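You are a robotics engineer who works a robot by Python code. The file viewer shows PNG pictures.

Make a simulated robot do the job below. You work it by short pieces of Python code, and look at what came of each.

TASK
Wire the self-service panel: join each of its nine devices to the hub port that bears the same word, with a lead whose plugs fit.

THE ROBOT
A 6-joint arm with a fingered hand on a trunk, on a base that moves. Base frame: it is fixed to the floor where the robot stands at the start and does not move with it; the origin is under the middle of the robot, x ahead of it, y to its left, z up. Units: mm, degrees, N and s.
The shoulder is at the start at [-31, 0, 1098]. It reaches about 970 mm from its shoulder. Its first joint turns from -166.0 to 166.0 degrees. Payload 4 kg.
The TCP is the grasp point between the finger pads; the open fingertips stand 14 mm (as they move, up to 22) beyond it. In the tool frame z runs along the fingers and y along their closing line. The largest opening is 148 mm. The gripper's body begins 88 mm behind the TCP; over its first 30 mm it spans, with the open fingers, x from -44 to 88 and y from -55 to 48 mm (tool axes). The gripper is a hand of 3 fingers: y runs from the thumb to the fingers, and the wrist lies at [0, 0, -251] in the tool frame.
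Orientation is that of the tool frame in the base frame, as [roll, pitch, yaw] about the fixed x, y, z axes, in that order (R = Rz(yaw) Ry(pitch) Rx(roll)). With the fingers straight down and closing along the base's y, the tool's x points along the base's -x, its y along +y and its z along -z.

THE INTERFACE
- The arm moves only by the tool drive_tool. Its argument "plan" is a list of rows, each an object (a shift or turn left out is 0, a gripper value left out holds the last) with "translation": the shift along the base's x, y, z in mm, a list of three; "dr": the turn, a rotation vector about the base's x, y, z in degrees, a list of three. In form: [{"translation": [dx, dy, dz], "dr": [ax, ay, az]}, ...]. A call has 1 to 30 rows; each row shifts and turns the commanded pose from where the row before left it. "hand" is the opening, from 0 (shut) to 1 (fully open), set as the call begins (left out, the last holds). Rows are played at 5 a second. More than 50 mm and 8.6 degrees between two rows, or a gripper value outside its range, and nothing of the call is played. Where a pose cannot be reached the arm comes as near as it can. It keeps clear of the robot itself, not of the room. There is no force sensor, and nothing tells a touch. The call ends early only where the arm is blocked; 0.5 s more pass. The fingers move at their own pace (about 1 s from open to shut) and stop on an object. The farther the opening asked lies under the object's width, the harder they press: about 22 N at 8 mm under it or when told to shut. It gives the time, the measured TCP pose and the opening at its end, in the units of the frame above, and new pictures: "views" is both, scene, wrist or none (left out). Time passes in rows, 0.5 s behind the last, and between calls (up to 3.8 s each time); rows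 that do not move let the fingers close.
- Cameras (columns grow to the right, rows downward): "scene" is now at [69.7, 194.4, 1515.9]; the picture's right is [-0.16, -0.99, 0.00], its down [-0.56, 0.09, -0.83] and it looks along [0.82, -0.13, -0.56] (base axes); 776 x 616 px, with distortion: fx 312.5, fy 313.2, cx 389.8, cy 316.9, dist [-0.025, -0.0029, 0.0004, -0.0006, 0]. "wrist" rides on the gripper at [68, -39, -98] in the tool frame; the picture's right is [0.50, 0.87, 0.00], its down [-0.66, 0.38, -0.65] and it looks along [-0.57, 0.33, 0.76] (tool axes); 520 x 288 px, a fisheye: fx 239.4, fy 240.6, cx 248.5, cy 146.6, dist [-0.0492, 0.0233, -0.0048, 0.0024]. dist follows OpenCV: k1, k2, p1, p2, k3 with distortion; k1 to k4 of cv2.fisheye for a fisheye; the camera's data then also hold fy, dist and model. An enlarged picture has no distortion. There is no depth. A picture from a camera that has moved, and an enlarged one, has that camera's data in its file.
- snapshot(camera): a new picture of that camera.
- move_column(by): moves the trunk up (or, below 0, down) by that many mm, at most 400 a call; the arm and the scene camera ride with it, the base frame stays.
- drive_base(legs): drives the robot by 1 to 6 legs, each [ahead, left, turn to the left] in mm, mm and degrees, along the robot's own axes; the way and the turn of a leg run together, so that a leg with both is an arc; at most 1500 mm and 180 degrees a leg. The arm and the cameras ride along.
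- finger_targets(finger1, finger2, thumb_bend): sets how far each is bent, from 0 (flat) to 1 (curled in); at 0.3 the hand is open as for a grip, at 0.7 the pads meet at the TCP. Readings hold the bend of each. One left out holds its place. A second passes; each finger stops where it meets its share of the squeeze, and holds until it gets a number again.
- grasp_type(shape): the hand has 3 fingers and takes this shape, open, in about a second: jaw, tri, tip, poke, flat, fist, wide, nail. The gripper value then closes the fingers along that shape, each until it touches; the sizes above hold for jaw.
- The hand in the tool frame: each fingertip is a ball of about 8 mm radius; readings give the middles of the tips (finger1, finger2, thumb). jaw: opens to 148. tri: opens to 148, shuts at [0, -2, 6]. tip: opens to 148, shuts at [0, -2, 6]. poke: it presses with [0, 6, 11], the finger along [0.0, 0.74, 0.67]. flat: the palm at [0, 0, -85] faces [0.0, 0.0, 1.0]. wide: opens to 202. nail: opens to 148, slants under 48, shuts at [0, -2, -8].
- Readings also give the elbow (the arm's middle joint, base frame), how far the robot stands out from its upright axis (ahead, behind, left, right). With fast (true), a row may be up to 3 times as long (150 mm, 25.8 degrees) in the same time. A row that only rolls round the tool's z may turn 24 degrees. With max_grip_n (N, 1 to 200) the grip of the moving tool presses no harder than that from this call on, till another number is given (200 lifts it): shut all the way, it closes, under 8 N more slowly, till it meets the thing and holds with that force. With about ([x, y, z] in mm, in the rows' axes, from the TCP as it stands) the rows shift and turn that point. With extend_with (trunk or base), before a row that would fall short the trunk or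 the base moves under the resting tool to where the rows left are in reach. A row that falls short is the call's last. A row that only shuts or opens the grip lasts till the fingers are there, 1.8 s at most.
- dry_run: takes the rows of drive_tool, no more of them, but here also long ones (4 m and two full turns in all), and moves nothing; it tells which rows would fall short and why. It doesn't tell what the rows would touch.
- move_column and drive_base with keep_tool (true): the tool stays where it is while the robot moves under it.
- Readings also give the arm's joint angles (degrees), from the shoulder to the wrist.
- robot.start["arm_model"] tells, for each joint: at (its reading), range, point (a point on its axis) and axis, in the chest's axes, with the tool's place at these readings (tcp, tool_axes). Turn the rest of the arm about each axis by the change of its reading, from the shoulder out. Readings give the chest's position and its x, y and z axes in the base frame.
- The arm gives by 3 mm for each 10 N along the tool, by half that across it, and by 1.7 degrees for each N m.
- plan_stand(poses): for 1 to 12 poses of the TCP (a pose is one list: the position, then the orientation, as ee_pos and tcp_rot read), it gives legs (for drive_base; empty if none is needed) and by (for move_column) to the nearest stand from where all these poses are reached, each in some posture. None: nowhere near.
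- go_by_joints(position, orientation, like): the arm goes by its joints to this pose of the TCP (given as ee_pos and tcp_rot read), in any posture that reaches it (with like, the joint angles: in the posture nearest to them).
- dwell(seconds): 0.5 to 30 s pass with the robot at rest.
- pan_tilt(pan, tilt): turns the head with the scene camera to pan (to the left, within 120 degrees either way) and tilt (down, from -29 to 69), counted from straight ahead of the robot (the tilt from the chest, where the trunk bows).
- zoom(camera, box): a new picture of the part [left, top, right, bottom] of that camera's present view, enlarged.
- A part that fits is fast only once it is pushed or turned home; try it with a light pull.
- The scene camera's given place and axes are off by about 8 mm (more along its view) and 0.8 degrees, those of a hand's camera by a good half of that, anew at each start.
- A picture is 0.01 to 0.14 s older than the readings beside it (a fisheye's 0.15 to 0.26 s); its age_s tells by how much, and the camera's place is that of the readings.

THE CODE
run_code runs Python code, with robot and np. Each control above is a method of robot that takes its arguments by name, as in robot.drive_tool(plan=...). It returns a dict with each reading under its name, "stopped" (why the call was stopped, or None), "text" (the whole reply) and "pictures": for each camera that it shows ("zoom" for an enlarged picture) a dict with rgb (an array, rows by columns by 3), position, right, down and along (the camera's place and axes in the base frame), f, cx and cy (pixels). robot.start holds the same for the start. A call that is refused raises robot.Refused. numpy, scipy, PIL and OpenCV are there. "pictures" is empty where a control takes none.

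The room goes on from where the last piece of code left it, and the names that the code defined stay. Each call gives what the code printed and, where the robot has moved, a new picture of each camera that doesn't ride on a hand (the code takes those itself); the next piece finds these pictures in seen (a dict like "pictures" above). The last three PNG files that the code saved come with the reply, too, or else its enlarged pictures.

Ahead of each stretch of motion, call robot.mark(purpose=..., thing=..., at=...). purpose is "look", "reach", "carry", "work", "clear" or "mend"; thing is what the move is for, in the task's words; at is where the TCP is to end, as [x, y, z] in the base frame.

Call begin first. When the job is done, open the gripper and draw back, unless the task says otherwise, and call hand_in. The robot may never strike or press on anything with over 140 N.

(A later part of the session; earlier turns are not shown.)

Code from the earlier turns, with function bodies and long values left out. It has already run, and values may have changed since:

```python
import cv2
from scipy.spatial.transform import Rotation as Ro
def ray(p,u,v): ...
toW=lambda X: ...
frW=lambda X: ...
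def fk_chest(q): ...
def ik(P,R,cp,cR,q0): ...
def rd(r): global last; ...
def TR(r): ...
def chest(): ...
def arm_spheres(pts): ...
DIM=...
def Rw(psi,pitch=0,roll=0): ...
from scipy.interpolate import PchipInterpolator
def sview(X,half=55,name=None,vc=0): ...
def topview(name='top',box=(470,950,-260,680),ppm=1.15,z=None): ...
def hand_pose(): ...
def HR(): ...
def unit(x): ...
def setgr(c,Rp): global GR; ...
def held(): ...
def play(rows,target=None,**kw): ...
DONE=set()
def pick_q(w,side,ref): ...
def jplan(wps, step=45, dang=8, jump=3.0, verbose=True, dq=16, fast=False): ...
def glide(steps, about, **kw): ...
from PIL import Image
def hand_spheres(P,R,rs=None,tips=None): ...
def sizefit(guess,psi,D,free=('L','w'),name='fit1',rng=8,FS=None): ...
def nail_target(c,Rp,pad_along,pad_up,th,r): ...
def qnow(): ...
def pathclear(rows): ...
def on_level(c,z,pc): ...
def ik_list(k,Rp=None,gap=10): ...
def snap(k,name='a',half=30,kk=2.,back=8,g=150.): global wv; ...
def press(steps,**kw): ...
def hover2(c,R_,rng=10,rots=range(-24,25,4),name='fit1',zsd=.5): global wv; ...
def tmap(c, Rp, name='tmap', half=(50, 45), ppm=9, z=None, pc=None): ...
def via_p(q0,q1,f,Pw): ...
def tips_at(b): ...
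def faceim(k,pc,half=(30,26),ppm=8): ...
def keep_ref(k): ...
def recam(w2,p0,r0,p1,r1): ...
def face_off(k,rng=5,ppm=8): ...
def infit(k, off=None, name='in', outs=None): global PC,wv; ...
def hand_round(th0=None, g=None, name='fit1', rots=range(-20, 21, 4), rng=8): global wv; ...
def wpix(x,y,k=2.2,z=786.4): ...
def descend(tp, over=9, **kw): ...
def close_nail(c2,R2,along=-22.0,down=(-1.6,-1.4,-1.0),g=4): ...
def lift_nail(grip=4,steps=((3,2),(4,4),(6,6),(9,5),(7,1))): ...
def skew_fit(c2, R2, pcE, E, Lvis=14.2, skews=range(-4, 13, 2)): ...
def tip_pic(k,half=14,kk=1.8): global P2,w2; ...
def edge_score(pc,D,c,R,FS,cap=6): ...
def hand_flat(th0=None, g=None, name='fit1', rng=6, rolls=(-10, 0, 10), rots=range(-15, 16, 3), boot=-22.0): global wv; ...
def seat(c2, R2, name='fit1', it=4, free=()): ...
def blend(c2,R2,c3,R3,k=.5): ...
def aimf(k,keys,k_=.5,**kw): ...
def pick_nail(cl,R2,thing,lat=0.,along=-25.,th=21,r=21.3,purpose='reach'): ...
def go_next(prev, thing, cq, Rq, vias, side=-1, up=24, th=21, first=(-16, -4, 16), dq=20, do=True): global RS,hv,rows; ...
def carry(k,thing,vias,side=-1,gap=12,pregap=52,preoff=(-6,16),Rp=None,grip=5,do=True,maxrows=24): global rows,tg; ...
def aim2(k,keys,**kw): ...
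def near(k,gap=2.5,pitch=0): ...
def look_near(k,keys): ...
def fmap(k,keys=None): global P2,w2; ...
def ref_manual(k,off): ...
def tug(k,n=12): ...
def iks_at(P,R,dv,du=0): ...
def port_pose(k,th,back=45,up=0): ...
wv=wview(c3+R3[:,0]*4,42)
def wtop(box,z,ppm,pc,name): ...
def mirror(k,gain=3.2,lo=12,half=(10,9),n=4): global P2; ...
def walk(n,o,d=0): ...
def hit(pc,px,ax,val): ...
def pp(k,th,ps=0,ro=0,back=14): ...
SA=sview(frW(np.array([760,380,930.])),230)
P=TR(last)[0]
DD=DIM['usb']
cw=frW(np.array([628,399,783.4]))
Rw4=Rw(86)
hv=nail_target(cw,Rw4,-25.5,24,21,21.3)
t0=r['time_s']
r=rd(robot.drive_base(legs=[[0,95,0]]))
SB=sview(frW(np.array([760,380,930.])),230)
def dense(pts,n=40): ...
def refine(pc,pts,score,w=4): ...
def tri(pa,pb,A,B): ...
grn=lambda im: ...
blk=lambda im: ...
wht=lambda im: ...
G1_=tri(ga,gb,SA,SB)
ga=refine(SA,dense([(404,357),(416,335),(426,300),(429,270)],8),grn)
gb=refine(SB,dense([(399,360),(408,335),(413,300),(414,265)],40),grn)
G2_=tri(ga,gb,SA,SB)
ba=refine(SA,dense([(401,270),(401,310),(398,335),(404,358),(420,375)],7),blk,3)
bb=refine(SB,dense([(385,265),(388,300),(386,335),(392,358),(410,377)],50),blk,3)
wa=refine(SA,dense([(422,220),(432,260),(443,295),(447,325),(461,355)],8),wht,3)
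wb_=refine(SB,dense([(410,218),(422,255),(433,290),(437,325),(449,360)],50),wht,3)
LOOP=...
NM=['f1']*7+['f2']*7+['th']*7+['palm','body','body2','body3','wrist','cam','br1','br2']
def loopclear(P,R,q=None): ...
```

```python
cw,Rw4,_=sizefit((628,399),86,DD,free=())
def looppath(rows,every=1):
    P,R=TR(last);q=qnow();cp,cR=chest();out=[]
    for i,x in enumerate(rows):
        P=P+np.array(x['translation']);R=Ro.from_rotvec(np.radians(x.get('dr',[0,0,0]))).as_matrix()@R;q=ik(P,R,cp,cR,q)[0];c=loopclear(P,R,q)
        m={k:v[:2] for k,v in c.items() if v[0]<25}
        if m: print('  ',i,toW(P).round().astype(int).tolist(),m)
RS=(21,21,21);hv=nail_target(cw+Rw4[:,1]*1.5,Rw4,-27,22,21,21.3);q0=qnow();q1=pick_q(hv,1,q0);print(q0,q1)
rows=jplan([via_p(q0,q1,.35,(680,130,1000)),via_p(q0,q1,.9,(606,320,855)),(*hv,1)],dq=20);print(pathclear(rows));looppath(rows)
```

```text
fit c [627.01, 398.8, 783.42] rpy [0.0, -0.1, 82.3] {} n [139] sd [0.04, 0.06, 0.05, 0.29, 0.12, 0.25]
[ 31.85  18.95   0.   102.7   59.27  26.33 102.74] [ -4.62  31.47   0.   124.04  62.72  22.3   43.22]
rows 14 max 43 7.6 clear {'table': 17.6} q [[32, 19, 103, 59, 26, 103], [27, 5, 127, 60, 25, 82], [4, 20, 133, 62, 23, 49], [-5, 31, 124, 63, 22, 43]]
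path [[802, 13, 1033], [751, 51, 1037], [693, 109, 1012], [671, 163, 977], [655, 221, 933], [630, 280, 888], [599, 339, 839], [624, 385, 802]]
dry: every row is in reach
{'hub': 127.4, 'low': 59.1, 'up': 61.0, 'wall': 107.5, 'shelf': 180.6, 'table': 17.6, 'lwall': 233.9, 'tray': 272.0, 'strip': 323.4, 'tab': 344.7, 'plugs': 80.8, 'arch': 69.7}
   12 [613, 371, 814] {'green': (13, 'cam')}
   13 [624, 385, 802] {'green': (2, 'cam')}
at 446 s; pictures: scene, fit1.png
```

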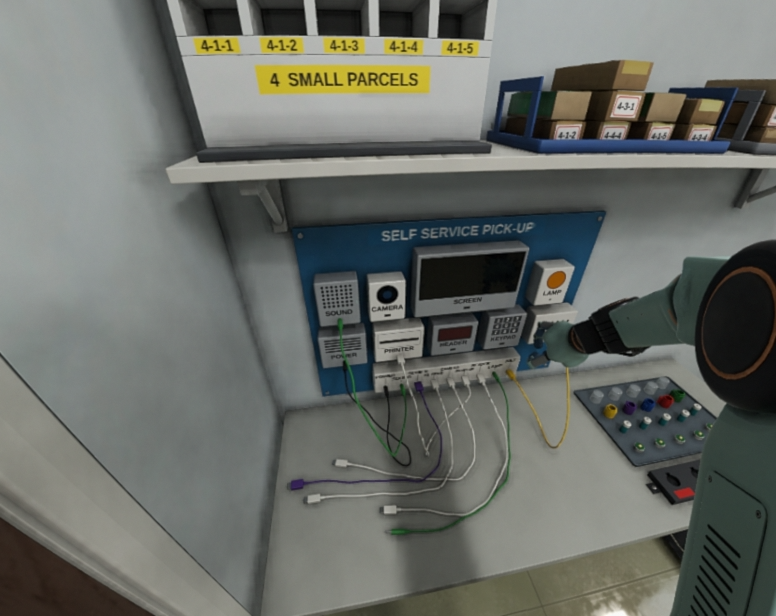

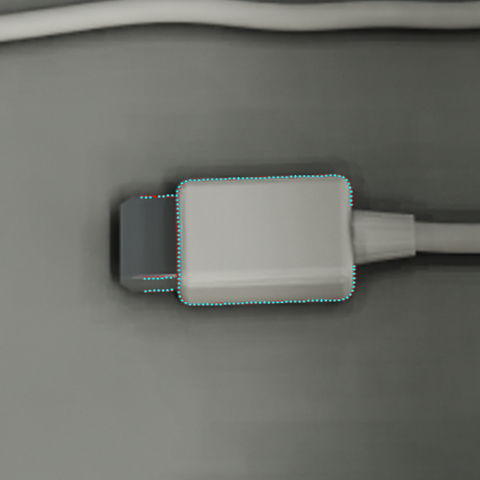

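```python
robot.mark(purpose='reach',thing='white READER lead, left plug',at=hv[0].round().tolist());play(rows,hv,hand=.18)
c2,R2=hover2(cw,Rw4,zsd=1.5);cl=on_level(c2,783.4,wv);print(toW(cl));tmap(cl,R2)
```

```text
t 449.7 at [624.01 384.16 801.1 ] err [ 0.39 -0.78 -0.67] [-0.18, 0.13, -0.01] q [ -4.  32. 124.  62.  22.  44.] bend [0.68, 0.68, 0.56]
fit c [626.39, 398.75, 784.7] rpy [0.1, 0.0, 82.1] {} n [127] sd [0.13, 0.09, 0.25, 0.45, 0.48, 0.31]
tips in plug [[-28.2, -17.4, 19.6], [-28.4, 19.1, 20.4]] seen - expected [-0.6, -0.0, 1.3]
[625.64 398.99 783.4 ]
at 450 s; pictures: scene, fit1.png, tmap.png
```

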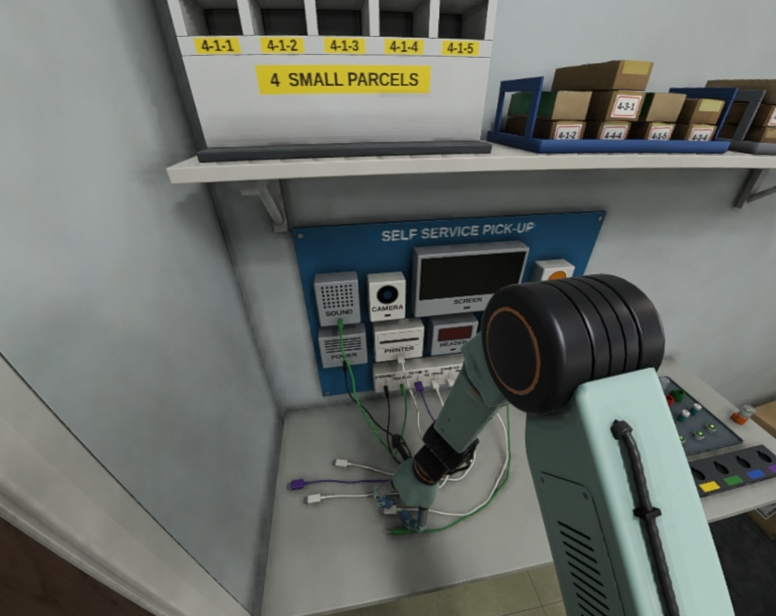

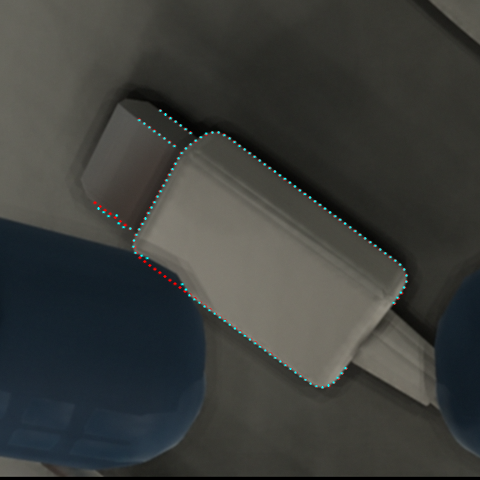

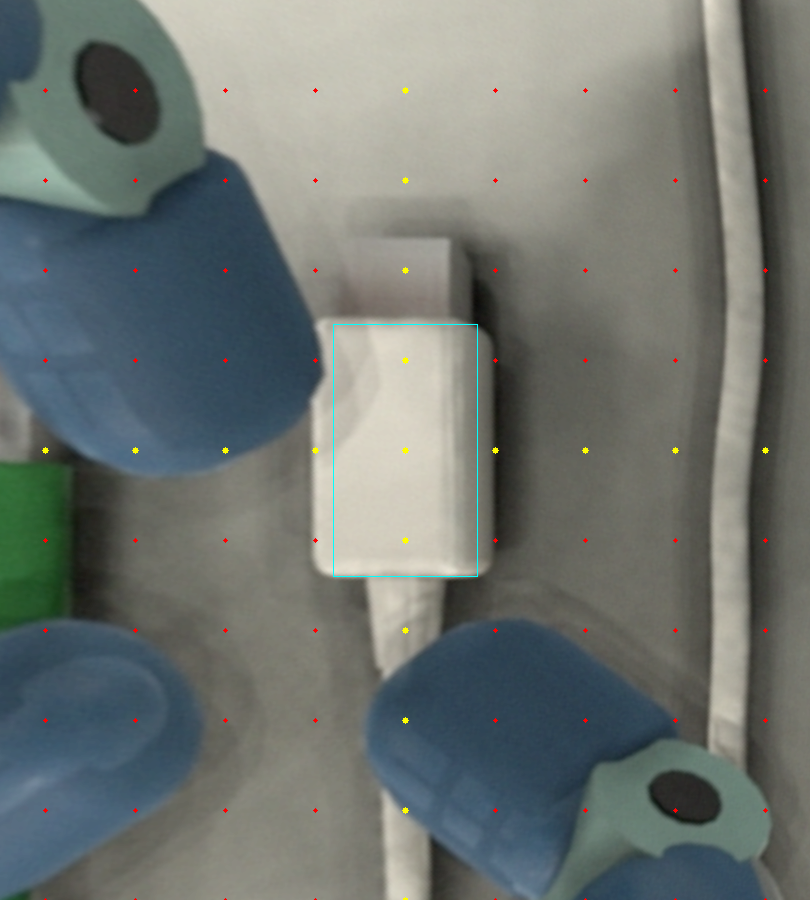

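```python
c4,R4=pick_nail((cl+c2)/2,R2,'white READER lead, left plug',lat=0,along=-28.6,th=21)
```

```text
t 450.8 at [624.1, 383.6, 784.4] left [-0.3, -0.3, -0.5] None
fit c [625.61, 400.25, 783.17] rpy [0.1, 0.0, 82.2] {} n [88] sd [0.15, 0.09, 0.26, 0.48, 0.47, 0.36]
tips in plug [[-29.2, -18.3, 4.8], [-29.9, 18.0, 5.3]] seen - expected [-0.4, 1.4, -0.9]
t 452.6 None [0.73, 0.73, 0.61]
[[10.0, 5.2, -8.2], [-9.3, 6.2, -8.2], [-0.2, -11.3, -11.0]] [623.33 383.67 783.13]
fit c [624.82, 398.88, 782.44] rpy [-0.2, -0.2, 82.1] {} n [79] sd [0.39, 0.33, 0.79, 1.26, 1.44, 0.76]
tips in plug [[-23.0, -10.6, 6.6], [-24.0, 8.7, 6.2]] th_eff 20.8 skew 0.0
at 453 s; pictures: scene, fit0.png
```

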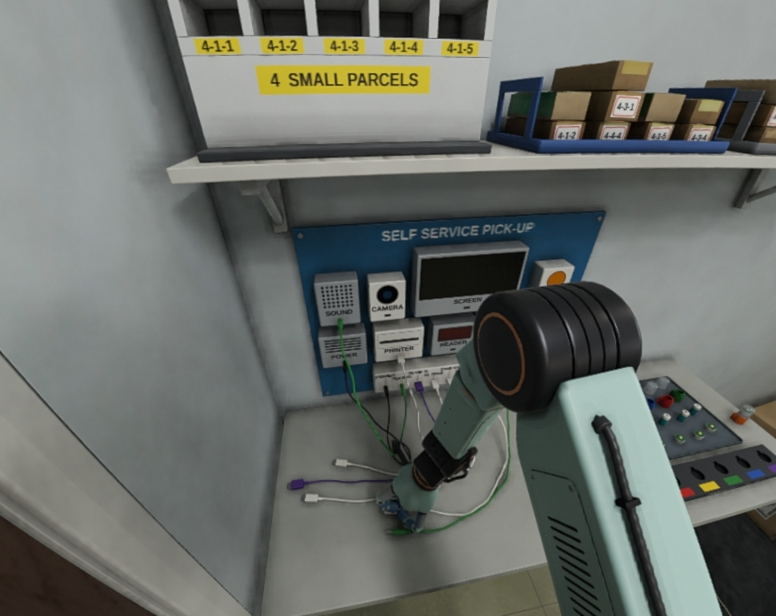

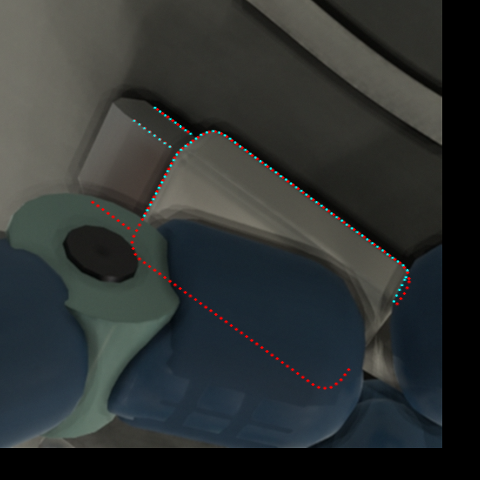

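```python
lift_nail();RS=(9,9,11)
c2,R2=hand_flat(26,(0,-14,7),name='fit0');c3,R3=seat(c2,R2,name=None);setgr(*blend(c2,R2,c3,R3));print(toW(held()[0]))
```

```text
454.1 [[9.2, 3.3, -8.1], [-9.2, 4.4, -7.5], [-0.7, -11.2, -9.9]] [622.53 382.62 806.3 ]
fit c [623.12, 399.61, 806.31] rpy [1.1, -6.9, 81.1] {} n [82] sd [0.4, 0.67, 0.86, 1.25, 1.32, 0.93]
score 5.03 in tool [-1.2, -13.7, 11.08] th_eff 32.1 skew 1.2 roll 1.1 tips in plug [[-24.4, -10.8, 7.4], [-25.4, 7.6, 6.0], [-13.3, -0.5, 16.5]]
fit c [624.52, 397.92, 808.71] rpy [0.2, -6.0, 81.3] {} n [80] sd [0.08, 0.16, 0.2, 1.18, 1.35, 0.95]
seated: in tool [0.41, -14.05, 8.28] th_eff 33.0 skew 1.0 roll 0.2 tips in plug [[-23.3, -9.2, 4.3], [-24.2, 9.2, 3.2], [-12.3, 0.9, 13.7]] score 4.88
[623.82 398.77 807.51]
at 454 s; pictures: scene, fit0.png
```

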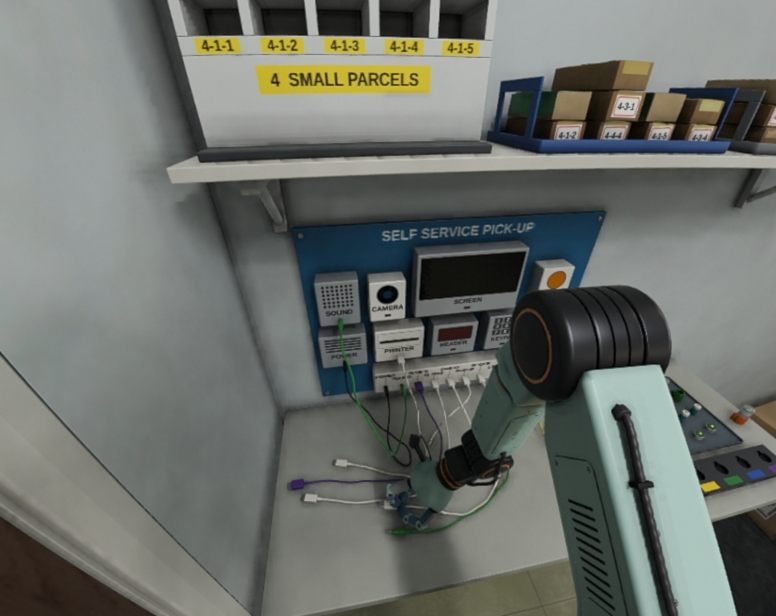

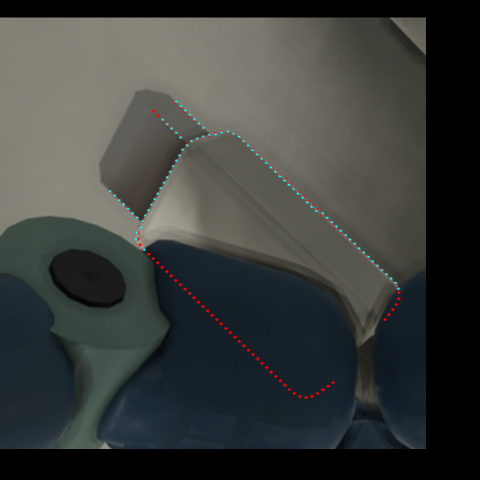

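```python
KEYS=['dREADER','dKEYPAD'];print(ik_list('dREADER',Rw(0,0)))
VI=[(.12,(608,345,845)),(.45,(600,265,935)),(.82,(680,195,1002))]
carry('dREADER','white READER lead, left plug',VI,side=1,gap=15,Rp=Rw(0,0),do=False);looppath(rows)
```

```text
[[9, 20, 103, 20, 17, 154], [9, 20, 103, -160, -17, -26]]
rows 14 max 45 7.9 clear {'low': 21.5, 'up': 37.9, 'table': 19.7} q [[5, 36, 125, 81, 40, 16], [9, 27, 130, 75, 37, 31], [14, 6, 136, 56, 29, 75], [14, 2, 127, 35, 20, 124], [11, 13, 111, 25, 16, 148], [9, 19, 104, 20, 16, 153]]
path [[623, 383, 806], [608, 345, 845], [602, 298, 903], [601, 262, 937], [632, 227, 963], [686, 192, 1006], [771, 182, 1016], [834, 191, 994]]
dry: every row is in reach
[([625, 408, 822], [2, -5, 78]), ([622, 357, 873], [6, 2, 64]), ([626, 308, 920], [5, 7, 49]), ([645, 267, 940], [3, 11, 33]), ([693, 222, 976], [0, 9, 17]), ([766, 186, 1016], [-1, 2, 4]), ([854, 188, 1004], [0, 0, 0]), ([873, 192, 994], [0, 0, 0])]
{'hub': 71.0, 'low': 21.6, 'up': 37.9, 'wall': 70.1, 'shelf': 177.5, 'table': 24.0, 'lwall': 265.5, 'tray': 392.2, 'strip': 418.2, 'tab': 416.2, 'plugs': 92.8, 'arch': 64.4}
at 454 s; pictures: scene
```

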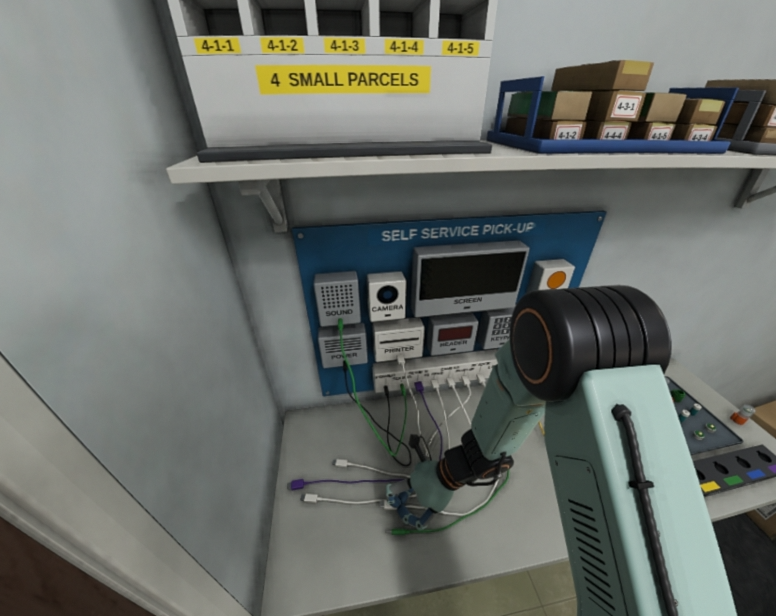

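```python
carry('dREADER','white READER lead, left plug',VI,side=1,gap=15,Rp=Rw(0,0),grip=5.5)
c4,R4=aim2('dREADER',KEYS);keep_ref('dREADER');snap('dREADER','a',half=40,back=14)
```

```text
rows 14 max 45 7.9 clear {'low': 21.5, 'up': 37.9, 'table': 19.7} q [[5, 36, 125, 81, 40, 16], [9, 27, 130, 75, 37, 31], [14, 6, 136, 56, 29, 75], [14, 2, 127, 35, 20, 124], [11, 13, 111, 25, 16, 148], [9, 19, 104, 20, 16, 153]]
path [[623, 383, 806], [608, 345, 845], [602, 298, 903], [601, 262, 937], [632, 227, 963], [686, 192, 1006], [771, 182, 1016], [834, 191, 994]]
dry: every row is in reach
t 457.4 at [834.31 189.78 996.6 ] err [ 0.77 -1.04  2.1 ] [0.03, 0.04, 0.03] q [  9.  20. 104.  20.  17. 153.] bend [0.74, 0.74, 0.62]
[[8.0, 3.2, -8.1], [-7.7, 2.7, -8.3], [0.1, -9.6, -10.7]]
fit c [851.9, 190.75, 997.87] rpy [-1.7, -4.7, 0.5] {} n [81] sd [0.54, 0.53, 0.93, 1.0, 1.38, 0.9]
score 4.68 in tool [-0.55, -15.62, 7.86] th_eff 27.9 skew 0.7 roll -1.2 tips in plug [[-24.0, -9.0, 5.1], [-23.8, 6.7, 5.9], [-14.0, -1.1, 13.6]]
ports [('dREADER', 44)] corr [0.52, -0.84, 0.35, 0.27, 0.07, 0.43] bias 0.03 rms 0.38
tip - port [-12.79, -1.58, 4.21] rpy [-1.9, -4.5, 0.1]
fit c [851.11, 189.69, 999.48] rpy [-2.6, -4.0, 0.6] {} n [78] sd [0.12, 0.1, 0.19, 0.93, 1.27, 0.89]
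seated: in tool [0.51, -15.8, 6.07] th_eff 28.5 skew 0.6 roll -2.1 tips in plug [[-23.4, -7.9, 3.1], [-23.2, 7.8, 4.1], [-13.5, -0.2, 11.8]] score 4.97
ports [('dREADER', 44)] corr [0.53, -0.83, 0.35, 0.27, 0.06, 0.44] bias 0.04 rms 0.37
tip - port [-13.56, -2.61, 5.58] rpy [-2.8, -3.9, 0.2]
ports [('dREADER', 44)] corr [0.5, -0.84, 0.41, 0.27, 0.06, 0.47] bias 0.04 rms 0.37
tip - port [-13.14, -2.06, 4.85] rpy [-2.4, -4.2, 0.1]
at 457 s; pictures: scene, fit0.png, a.png
```

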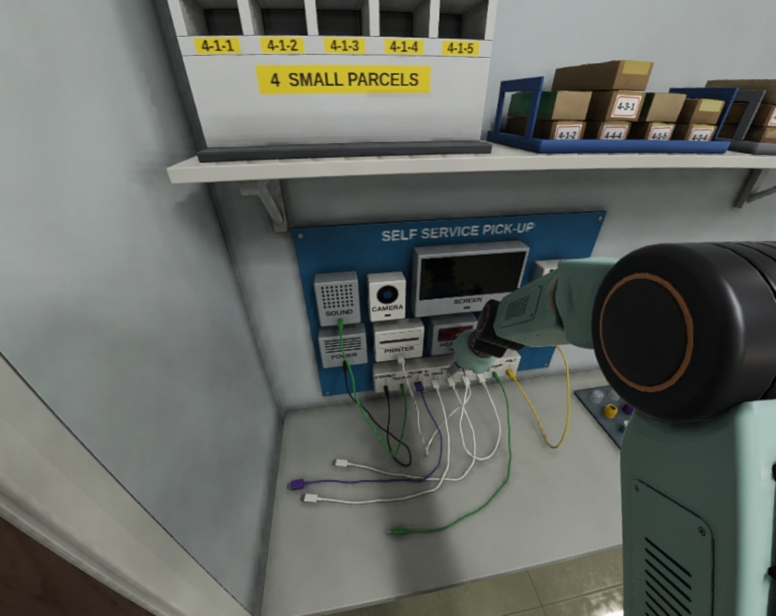

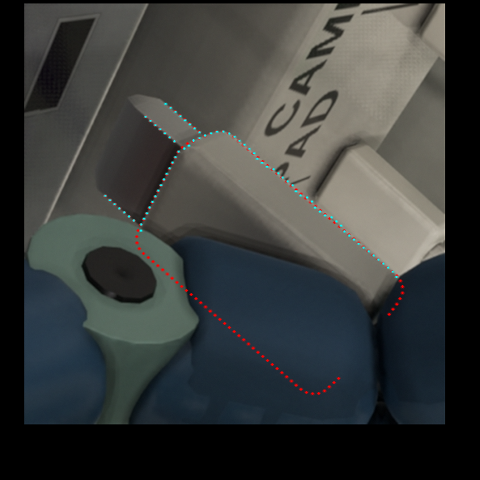

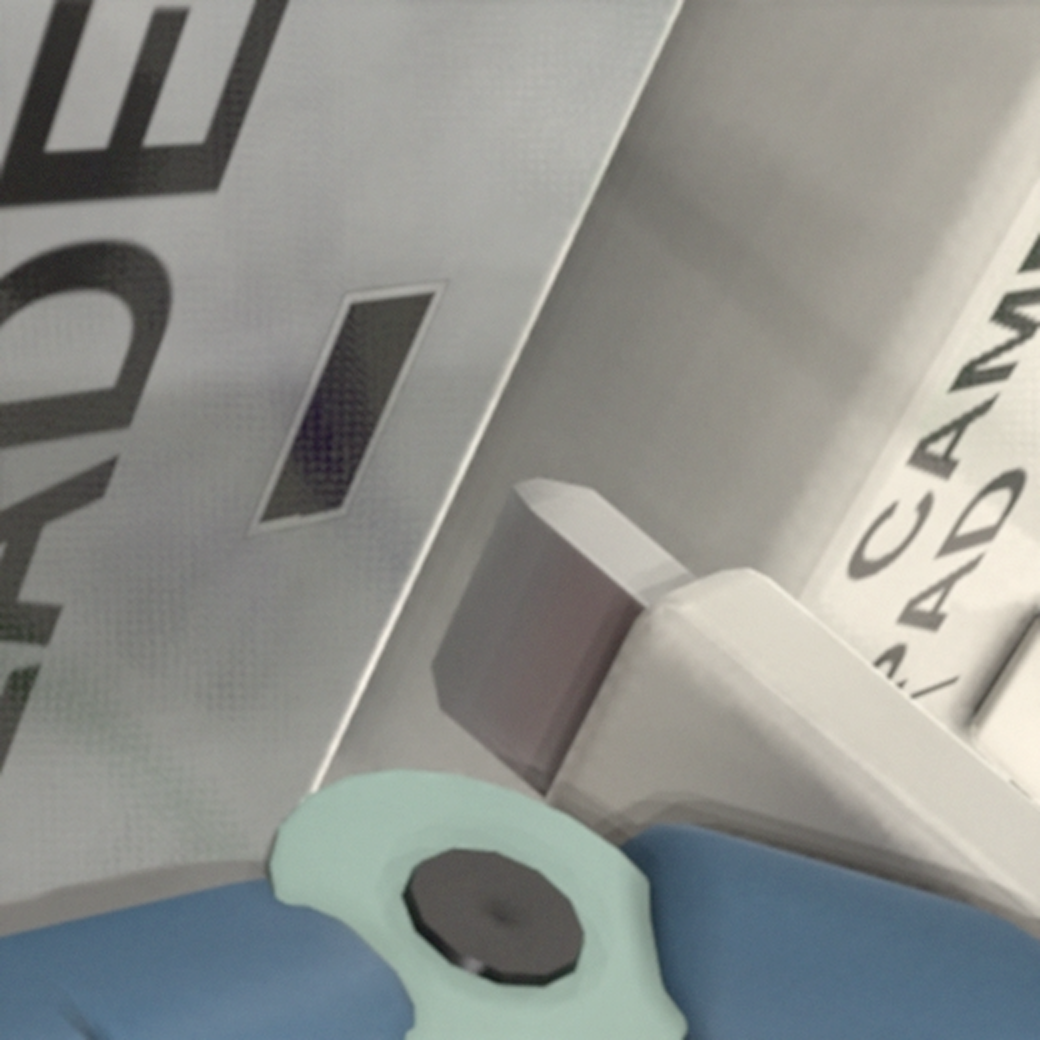

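```python
near('dREADER',gap=3,pitch=-3);c4,R4=look_near('dREADER',KEYS);mirror('dREADER',half=(11,9));print(qnow())
```

```text
t 458.5 asked [10.1, 2.2, -4.1] [2.4, 1.2, 0.1] got [10.1, 2.8, -5.3] None [[8.0, 3.2, -8.1], [-7.7, 2.7, -8.3], [0.1, -9.6, -10.7]]
fit c [861.95, 193.39, 992.38] rpy [0.5, -3.9, 0.4] {} n [80] sd [0.54, 0.58, 0.94, 1.02, 1.34, 0.93]
score 4.84 in tool [-0.48, -15.58, 7.8] th_eff 27.7 skew 0.6 roll -1.0 tips in plug [[-23.9, -8.8, 5.2], [-23.7, 6.9, 5.9], [-13.9, -0.9, 13.6]]
fit c [861.37, 192.53, 993.62] rpy [-0.0, -3.2, 0.7] {} n [80] sd [0.12, 0.11, 0.19, 0.98, 1.25, 0.92]
seated: in tool [0.34, -15.73, 6.42] th_eff 28.4 skew 0.3 roll -1.4 tips in plug [[-23.5, -7.9, 3.6], [-23.3, 7.8, 4.4], [-13.5, -0.1, 12.2]] score 4.96
ports [('dREADER', 44)] corr [0.67, -0.41, -0.06, 0.1, 0.11, 0.2] bias -0.19 rms 0.32
tip - port [-3.8, 1.02, -0.61] rpy [0.1, -3.4, 0.4]
per mm of gap [1.24, -1.62] model end on map [5.75, -6.76]
{'hub': 63.1, 'low': 10.2, 'up': 34.9, 'wall': 58.7, 'shelf': 182.8, 'table': 206.5, 'lwall': 422.6, 'tray': 391.3, 'strip': 454.6, 'tab': 462.8, 'plugs': 89.0, 'arch': 86.6}
face off [0.88, 0.75, 0.93] per mm [1.24, -1.63]
[  9.45  21.22   0.   101.08  22.68  19.15 151.82]
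at 458 s; pictures: scene, fit0.png, face.png, a.png
```

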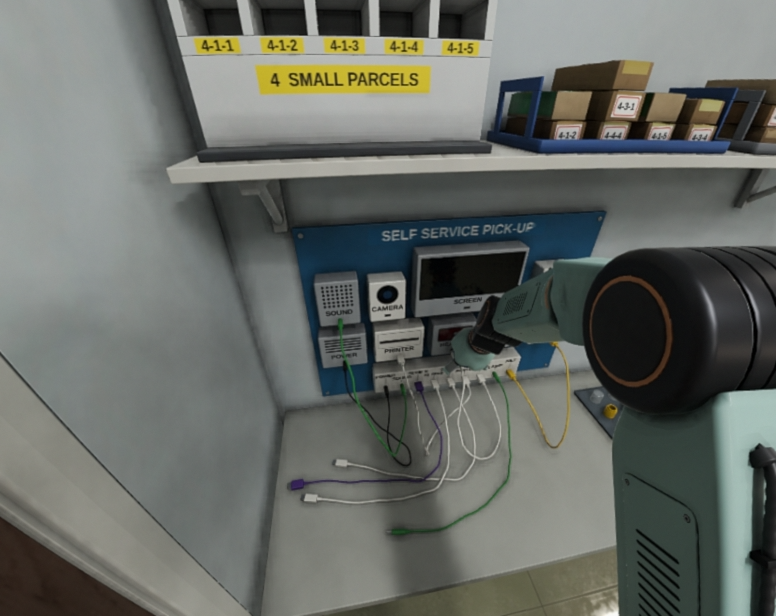

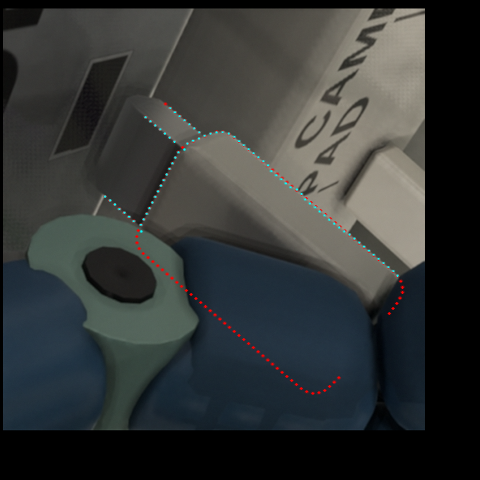

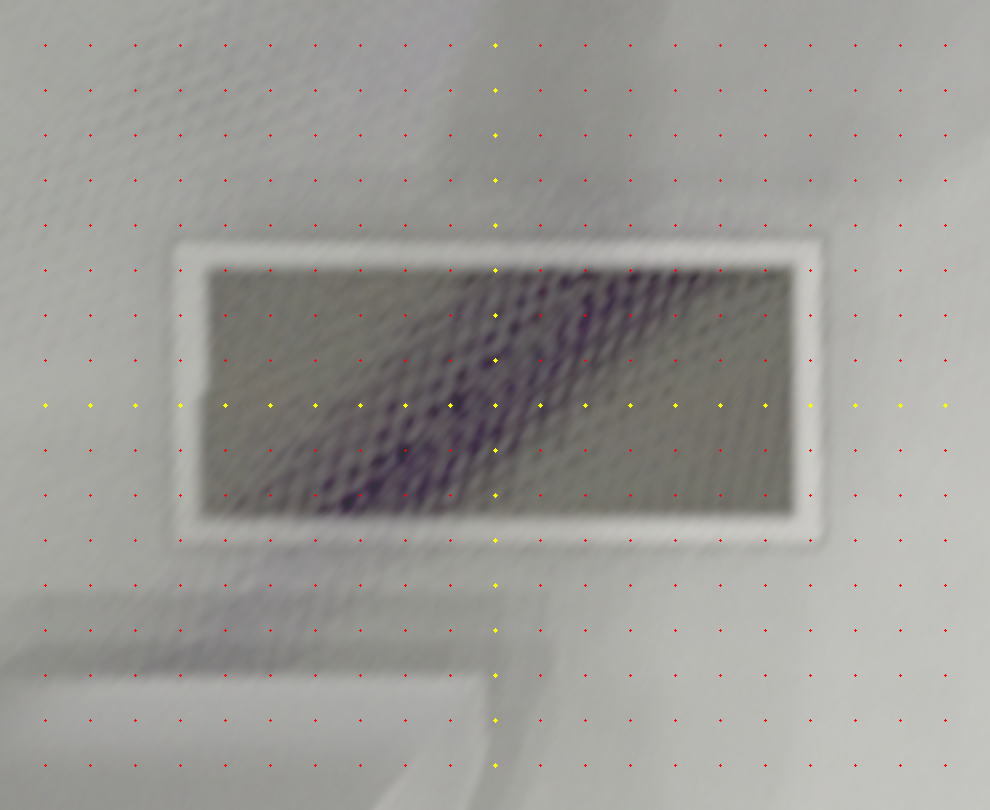

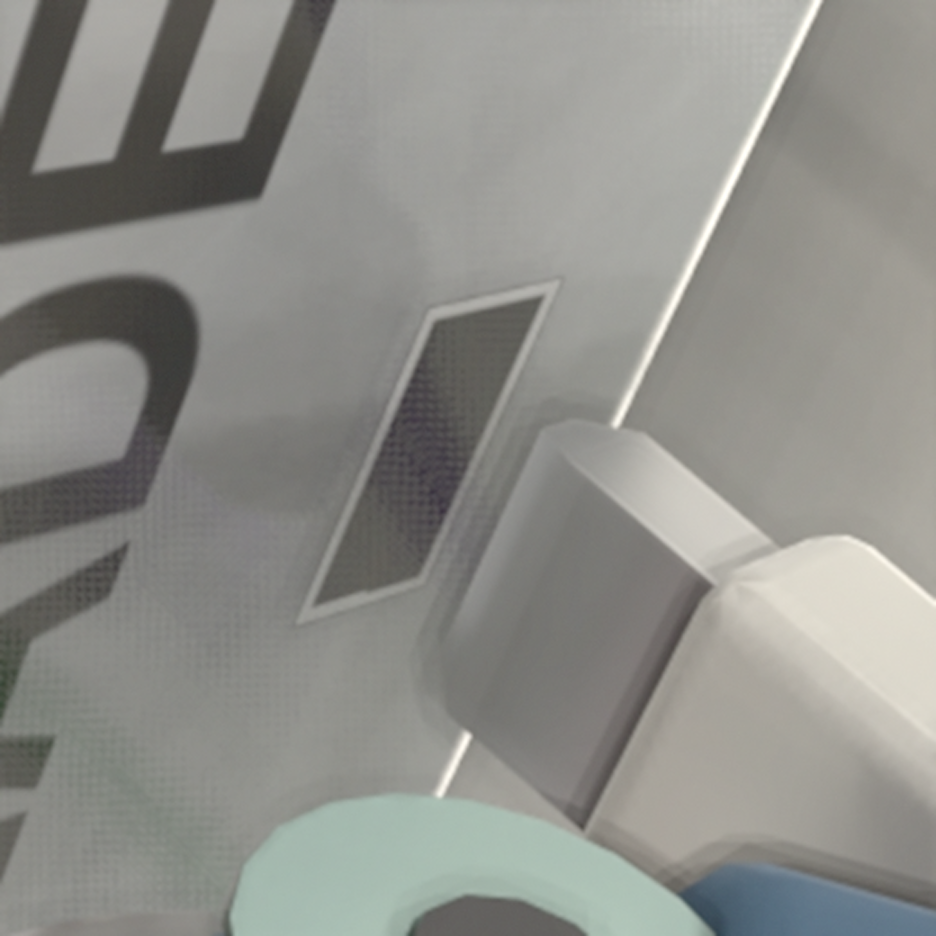

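```python
press([(1.5,-.8,.8),(2.5,-.1,.1),(3,0,0)]);mirror('dREADER',half=(11,9));ci,Ri=infit('dREADER',outs=np.arange(3.5,10,.25))
```

```text
t 459.5 asked [7.0, -0.9, 0.9] got [6.9, -0.8, 1.5] None [[7.7, 4.1, -7.7], [-8.3, 5.0, -7.6], [0.4, -9.1, -10.2]]
face off [-0.25, 3.12, 0.86] per mm [1.43, -1.89]
face off [-0.25, 3.12, 0.86]
coarse [3.01, 7.0, 1.0, -2.0]
body front [-7.1, -0.01, 0.09] rpy [0.6, -3.2, 1.2] TCP [-37.7, -0.8, -2.8] tips [[-45.0, -8.8, 1.4], [-46.1, 7.2, 1.3], [-35.3, -1.5, 10.6]]
at 459 s; pictures: scene, face.png, a.png, in.png
```

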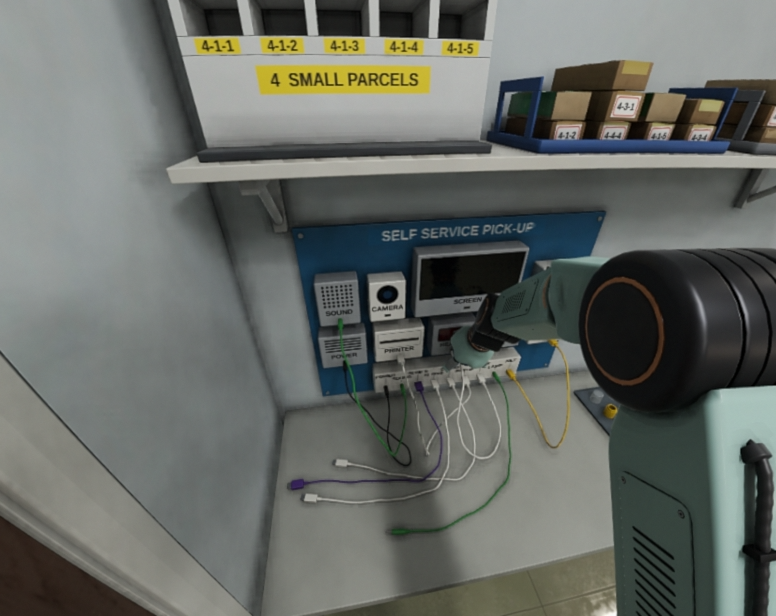

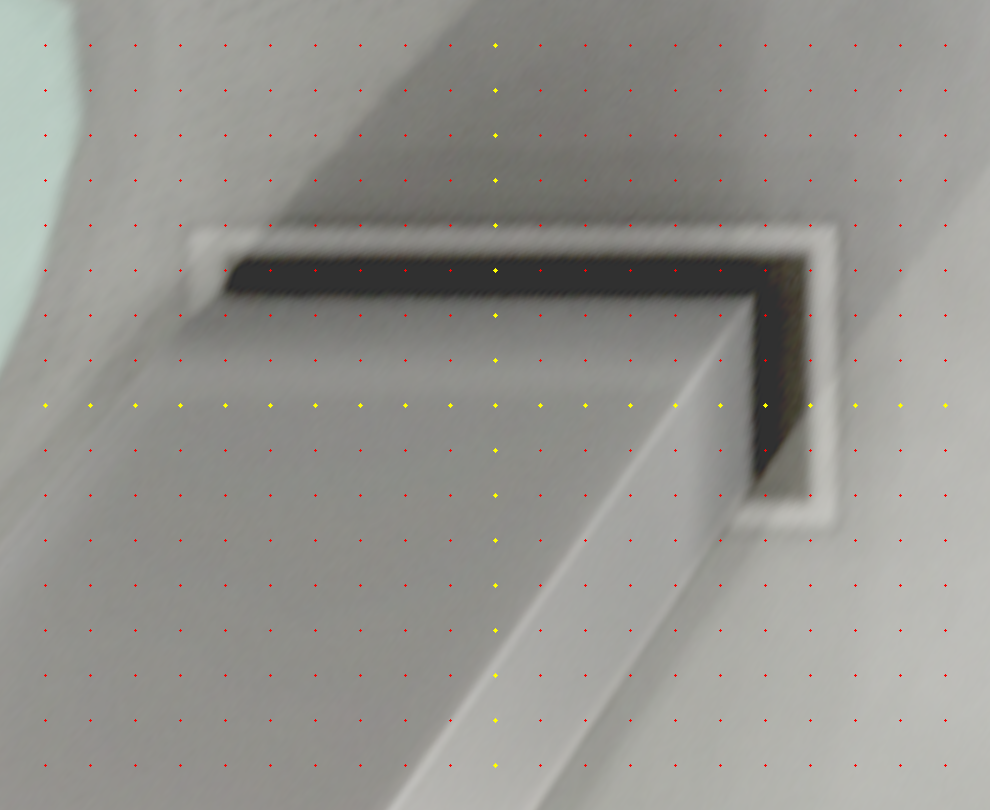

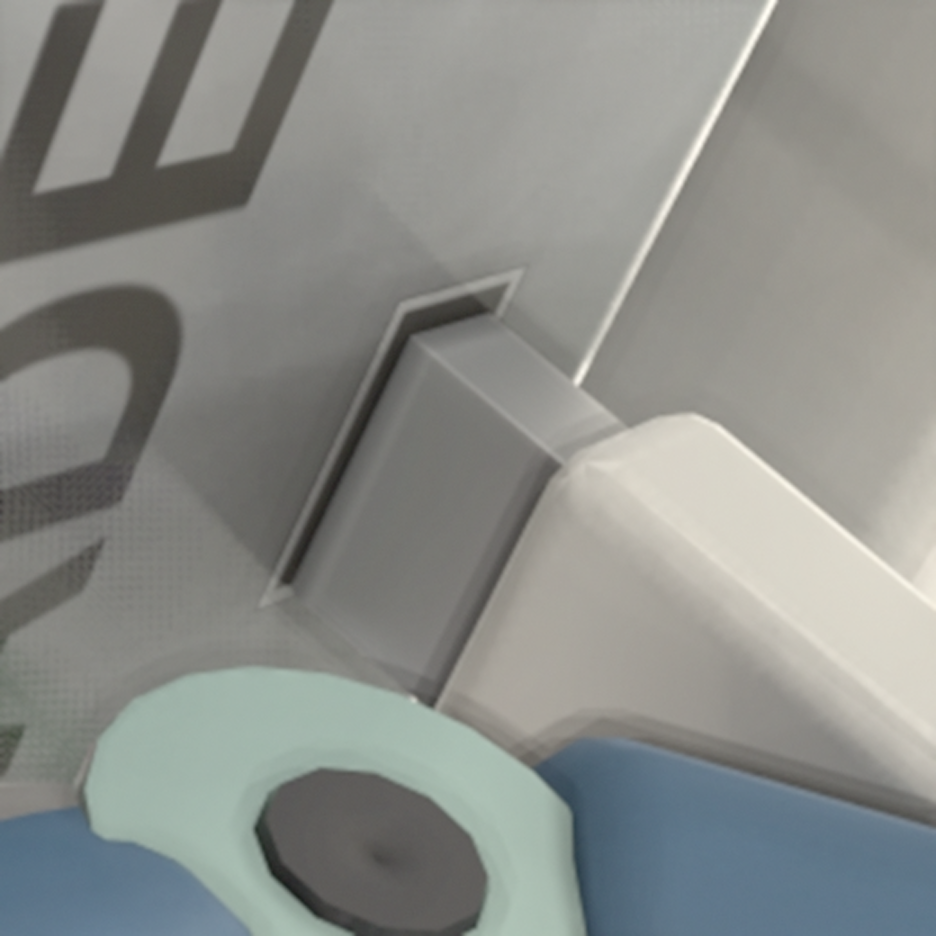

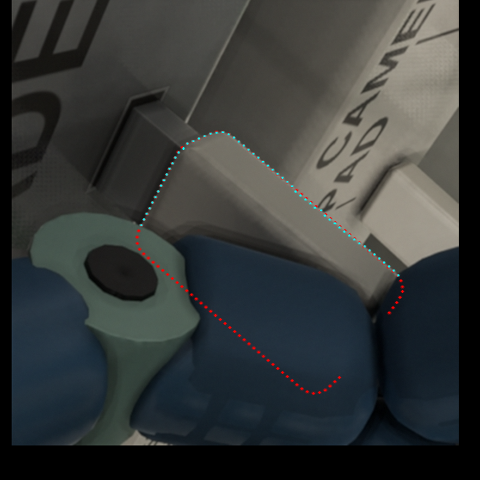

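```python
P,R=hand_pose();c,R_=held();ab=R.T@(c-R_[:,0]*24-P)
glide([((1.8,0,1.3),(0,-4,0),2),((3,0,.8),(0,-5,0),3)],ab,max_grip_n=10);print(qnow())
ci,Ri=infit('dREADER',outs=np.arange(3,7,.25));snap('dREADER','a')
```

```text
t 461.0 got [1.4, 1.0, 1.9] asked [4.8, -0.0, 3.2] None [0.74, 0.74, 0.87]
[ 10.05  20.61   0.   106.28  63.76  10.08 110.27]
face off [1.62, -0.62, 0.96]
coarse [3.2, 4.25, -2.0, 0.0]
body front [-4.39, -0.01, 0.31] rpy [1.5, -0.9, -2.3] TCP [-34.7, 0.3, 0.1] tips [[-42.6, -7.7, 3.1], [-44.2, 9.2, 4.2], [-35.7, 0.1, 12.4]]
at 461 s; pictures: scene, in.png, a.png
```

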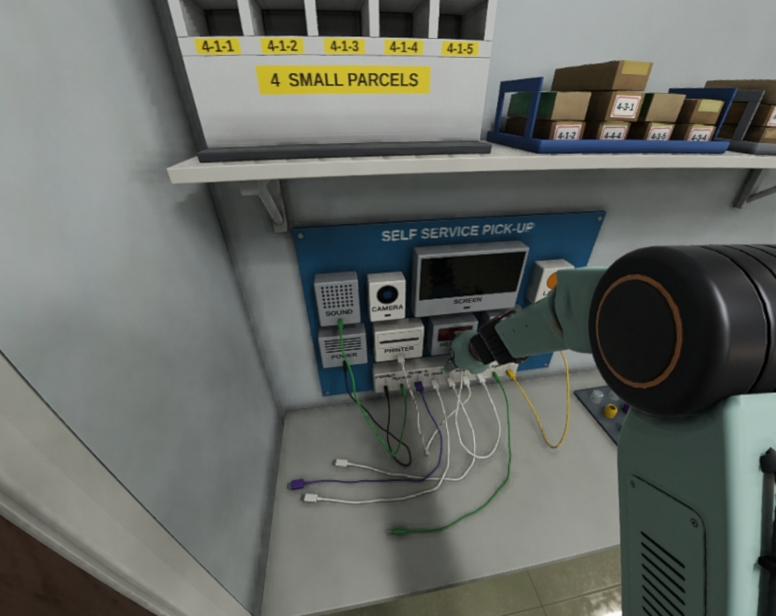

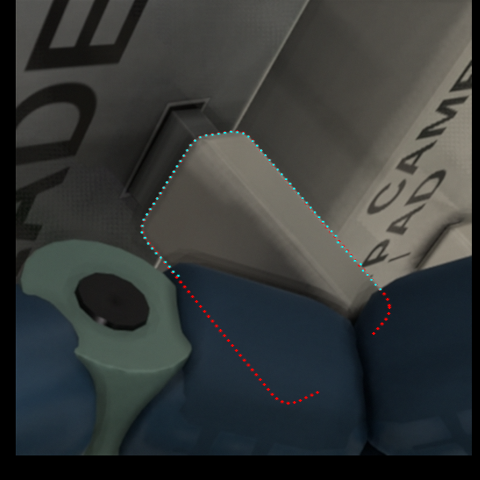

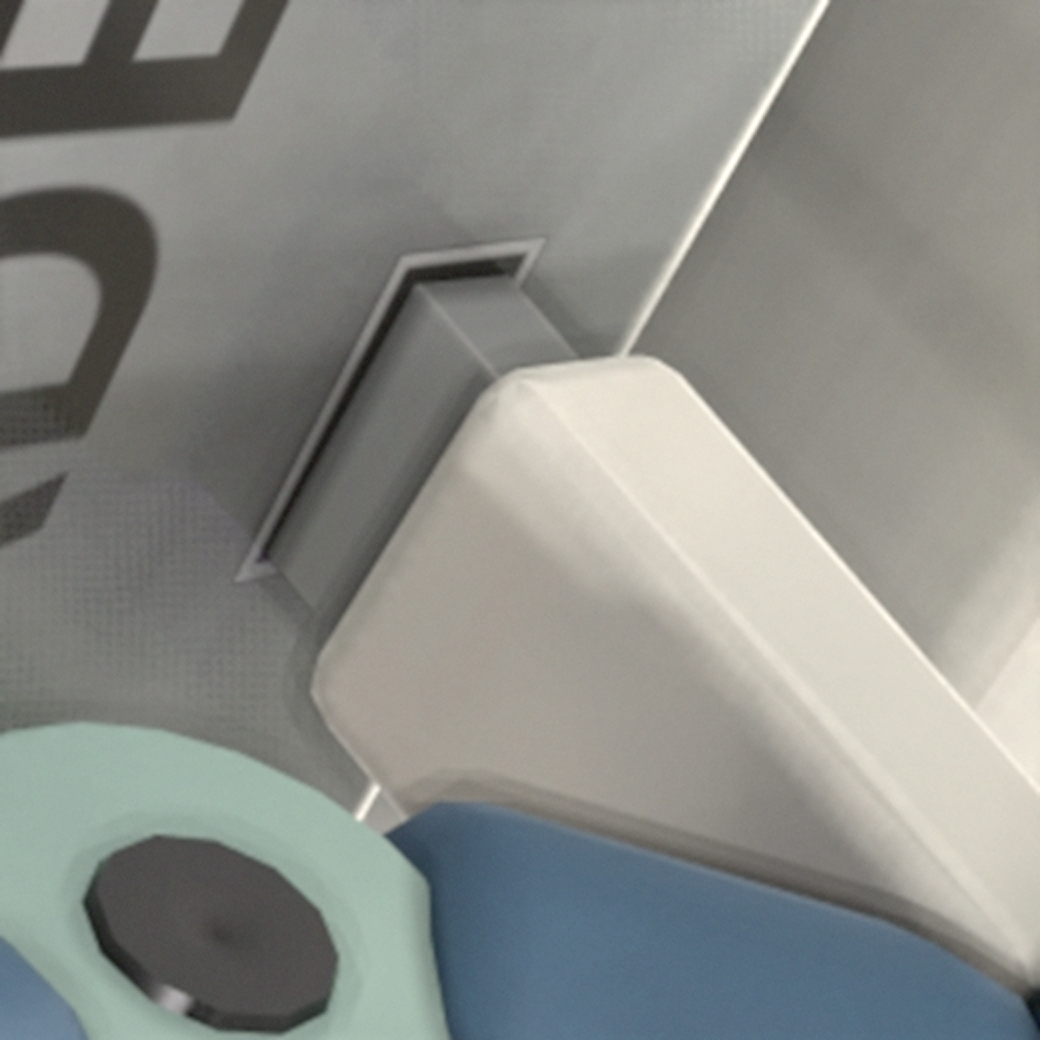

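```python
press([(1.8,-.9,.1),(2.5,-.5,0),(2.5,0,0),(2.4,0,0)],max_grip_n=20)
ci,Ri=infit('dREADER',outs=np.arange(-1,5,.25));snap('dREADER','a')
```

```text
t 462.0 asked [9.2, -1.4, 0.1] got [5.9, -1.9, 1.0] None [[7.9, 4.5, -7.7], [-7.9, 5.5, -8.2], [0.7, -4.7, -10.2]]
face off [0.75, 0.38, 0.91]
coarse [3.89, -0.25, 0.0, -1.0]
body front [0.38, -0.35, 0.41] rpy [1.8, -1.9, -0.7] TCP [-29.4, -1.4, 0.9] tips [[-37.5, -9.6, 3.6], [-39.1, 6.2, 3.8], [-32.3, -2.4, 11.7]]
at 462 s; pictures: scene, in.png, a.png
```

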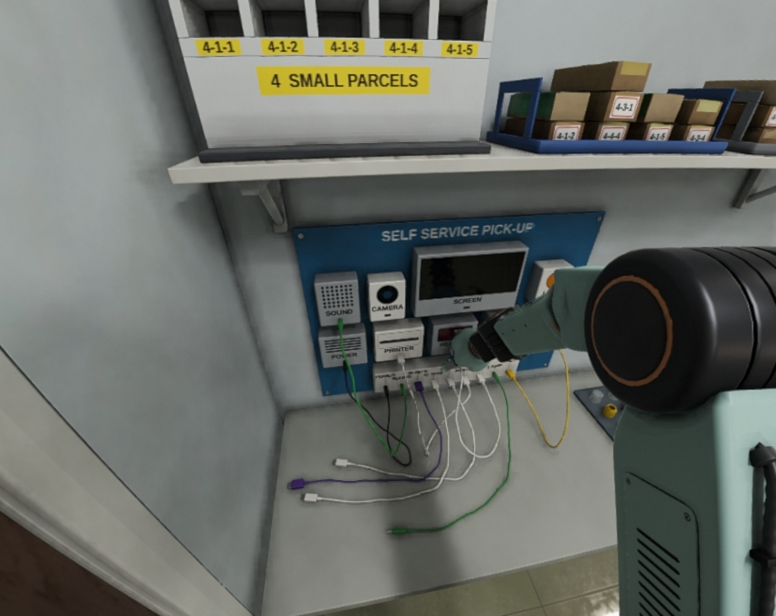

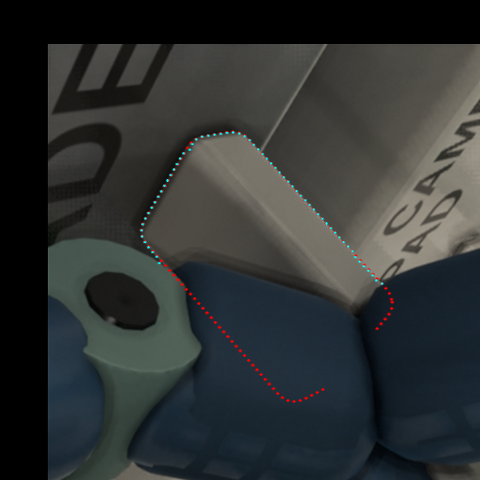

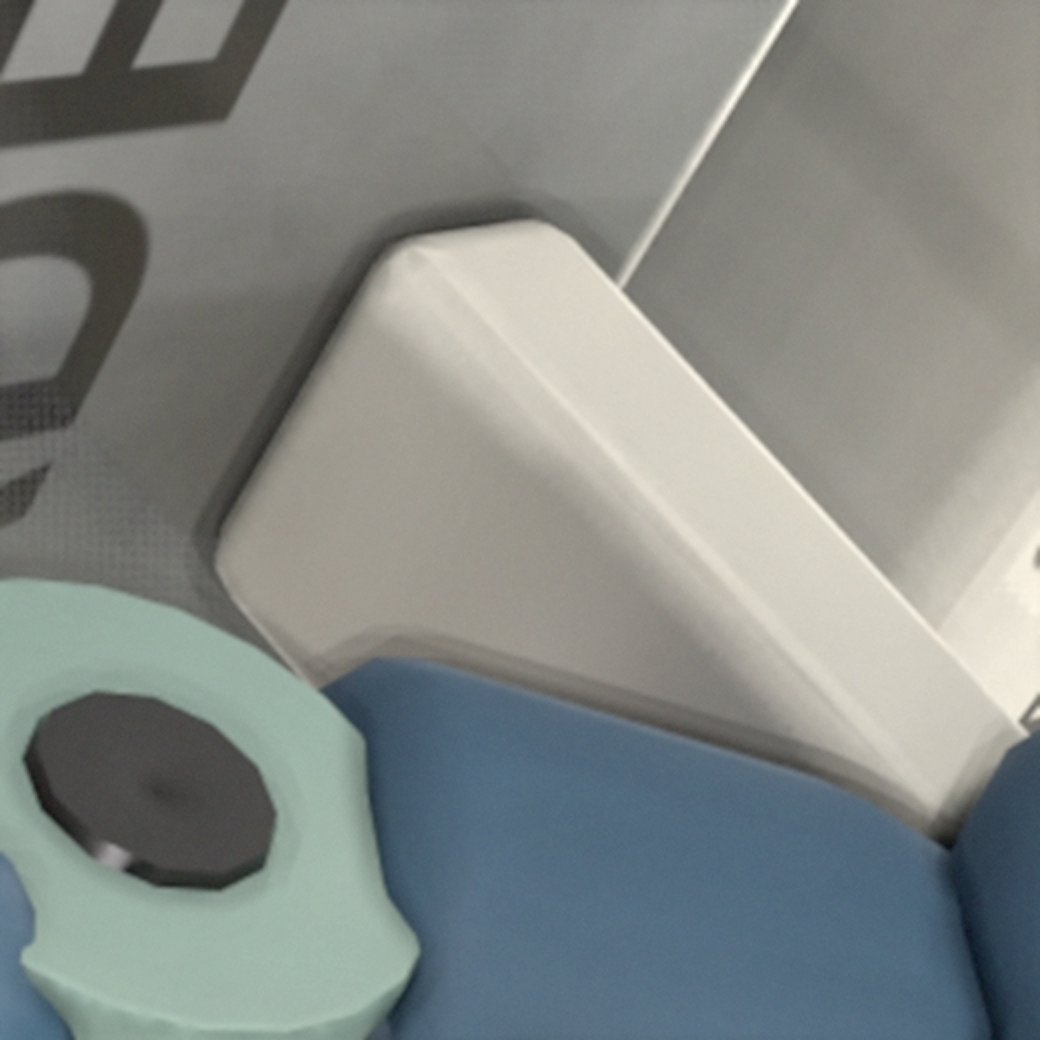

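```python
tug('dREADER',12);print(len(DONE))
topview(box=(520,900,40,660),ppm=1.9)
S_=sview(frW(np.array([760,220,880.])),170);Image.fromarray(np.clip(S_['rgb']*1.3,0,255).astype(np.uint8)).save('b.png')
```

```text
t 463.3 asked [-12.0, 0.0, 0.0] got [-3.5, 0.2, -0.4] None [[8.1, 3.1, -6.2], [-8.4, 2.0, -5.7], [-0.2, -8.0, -8.3]]
face off [1.38, 0.0, 0.94]
coarse [3.87, -0.25, 0.0, -1.0]
body front [0.39, -0.28, 0.41] rpy [1.7, -1.7, -0.3] TCP [-32.6, -1.5, 0.4] tips [[-38.8, -9.8, 2.9], [-38.1, 6.7, 3.7], [-31.9, -1.5, 11.9]]
14
at 463 s; pictures: scene, in.png, top.png, b.png
```

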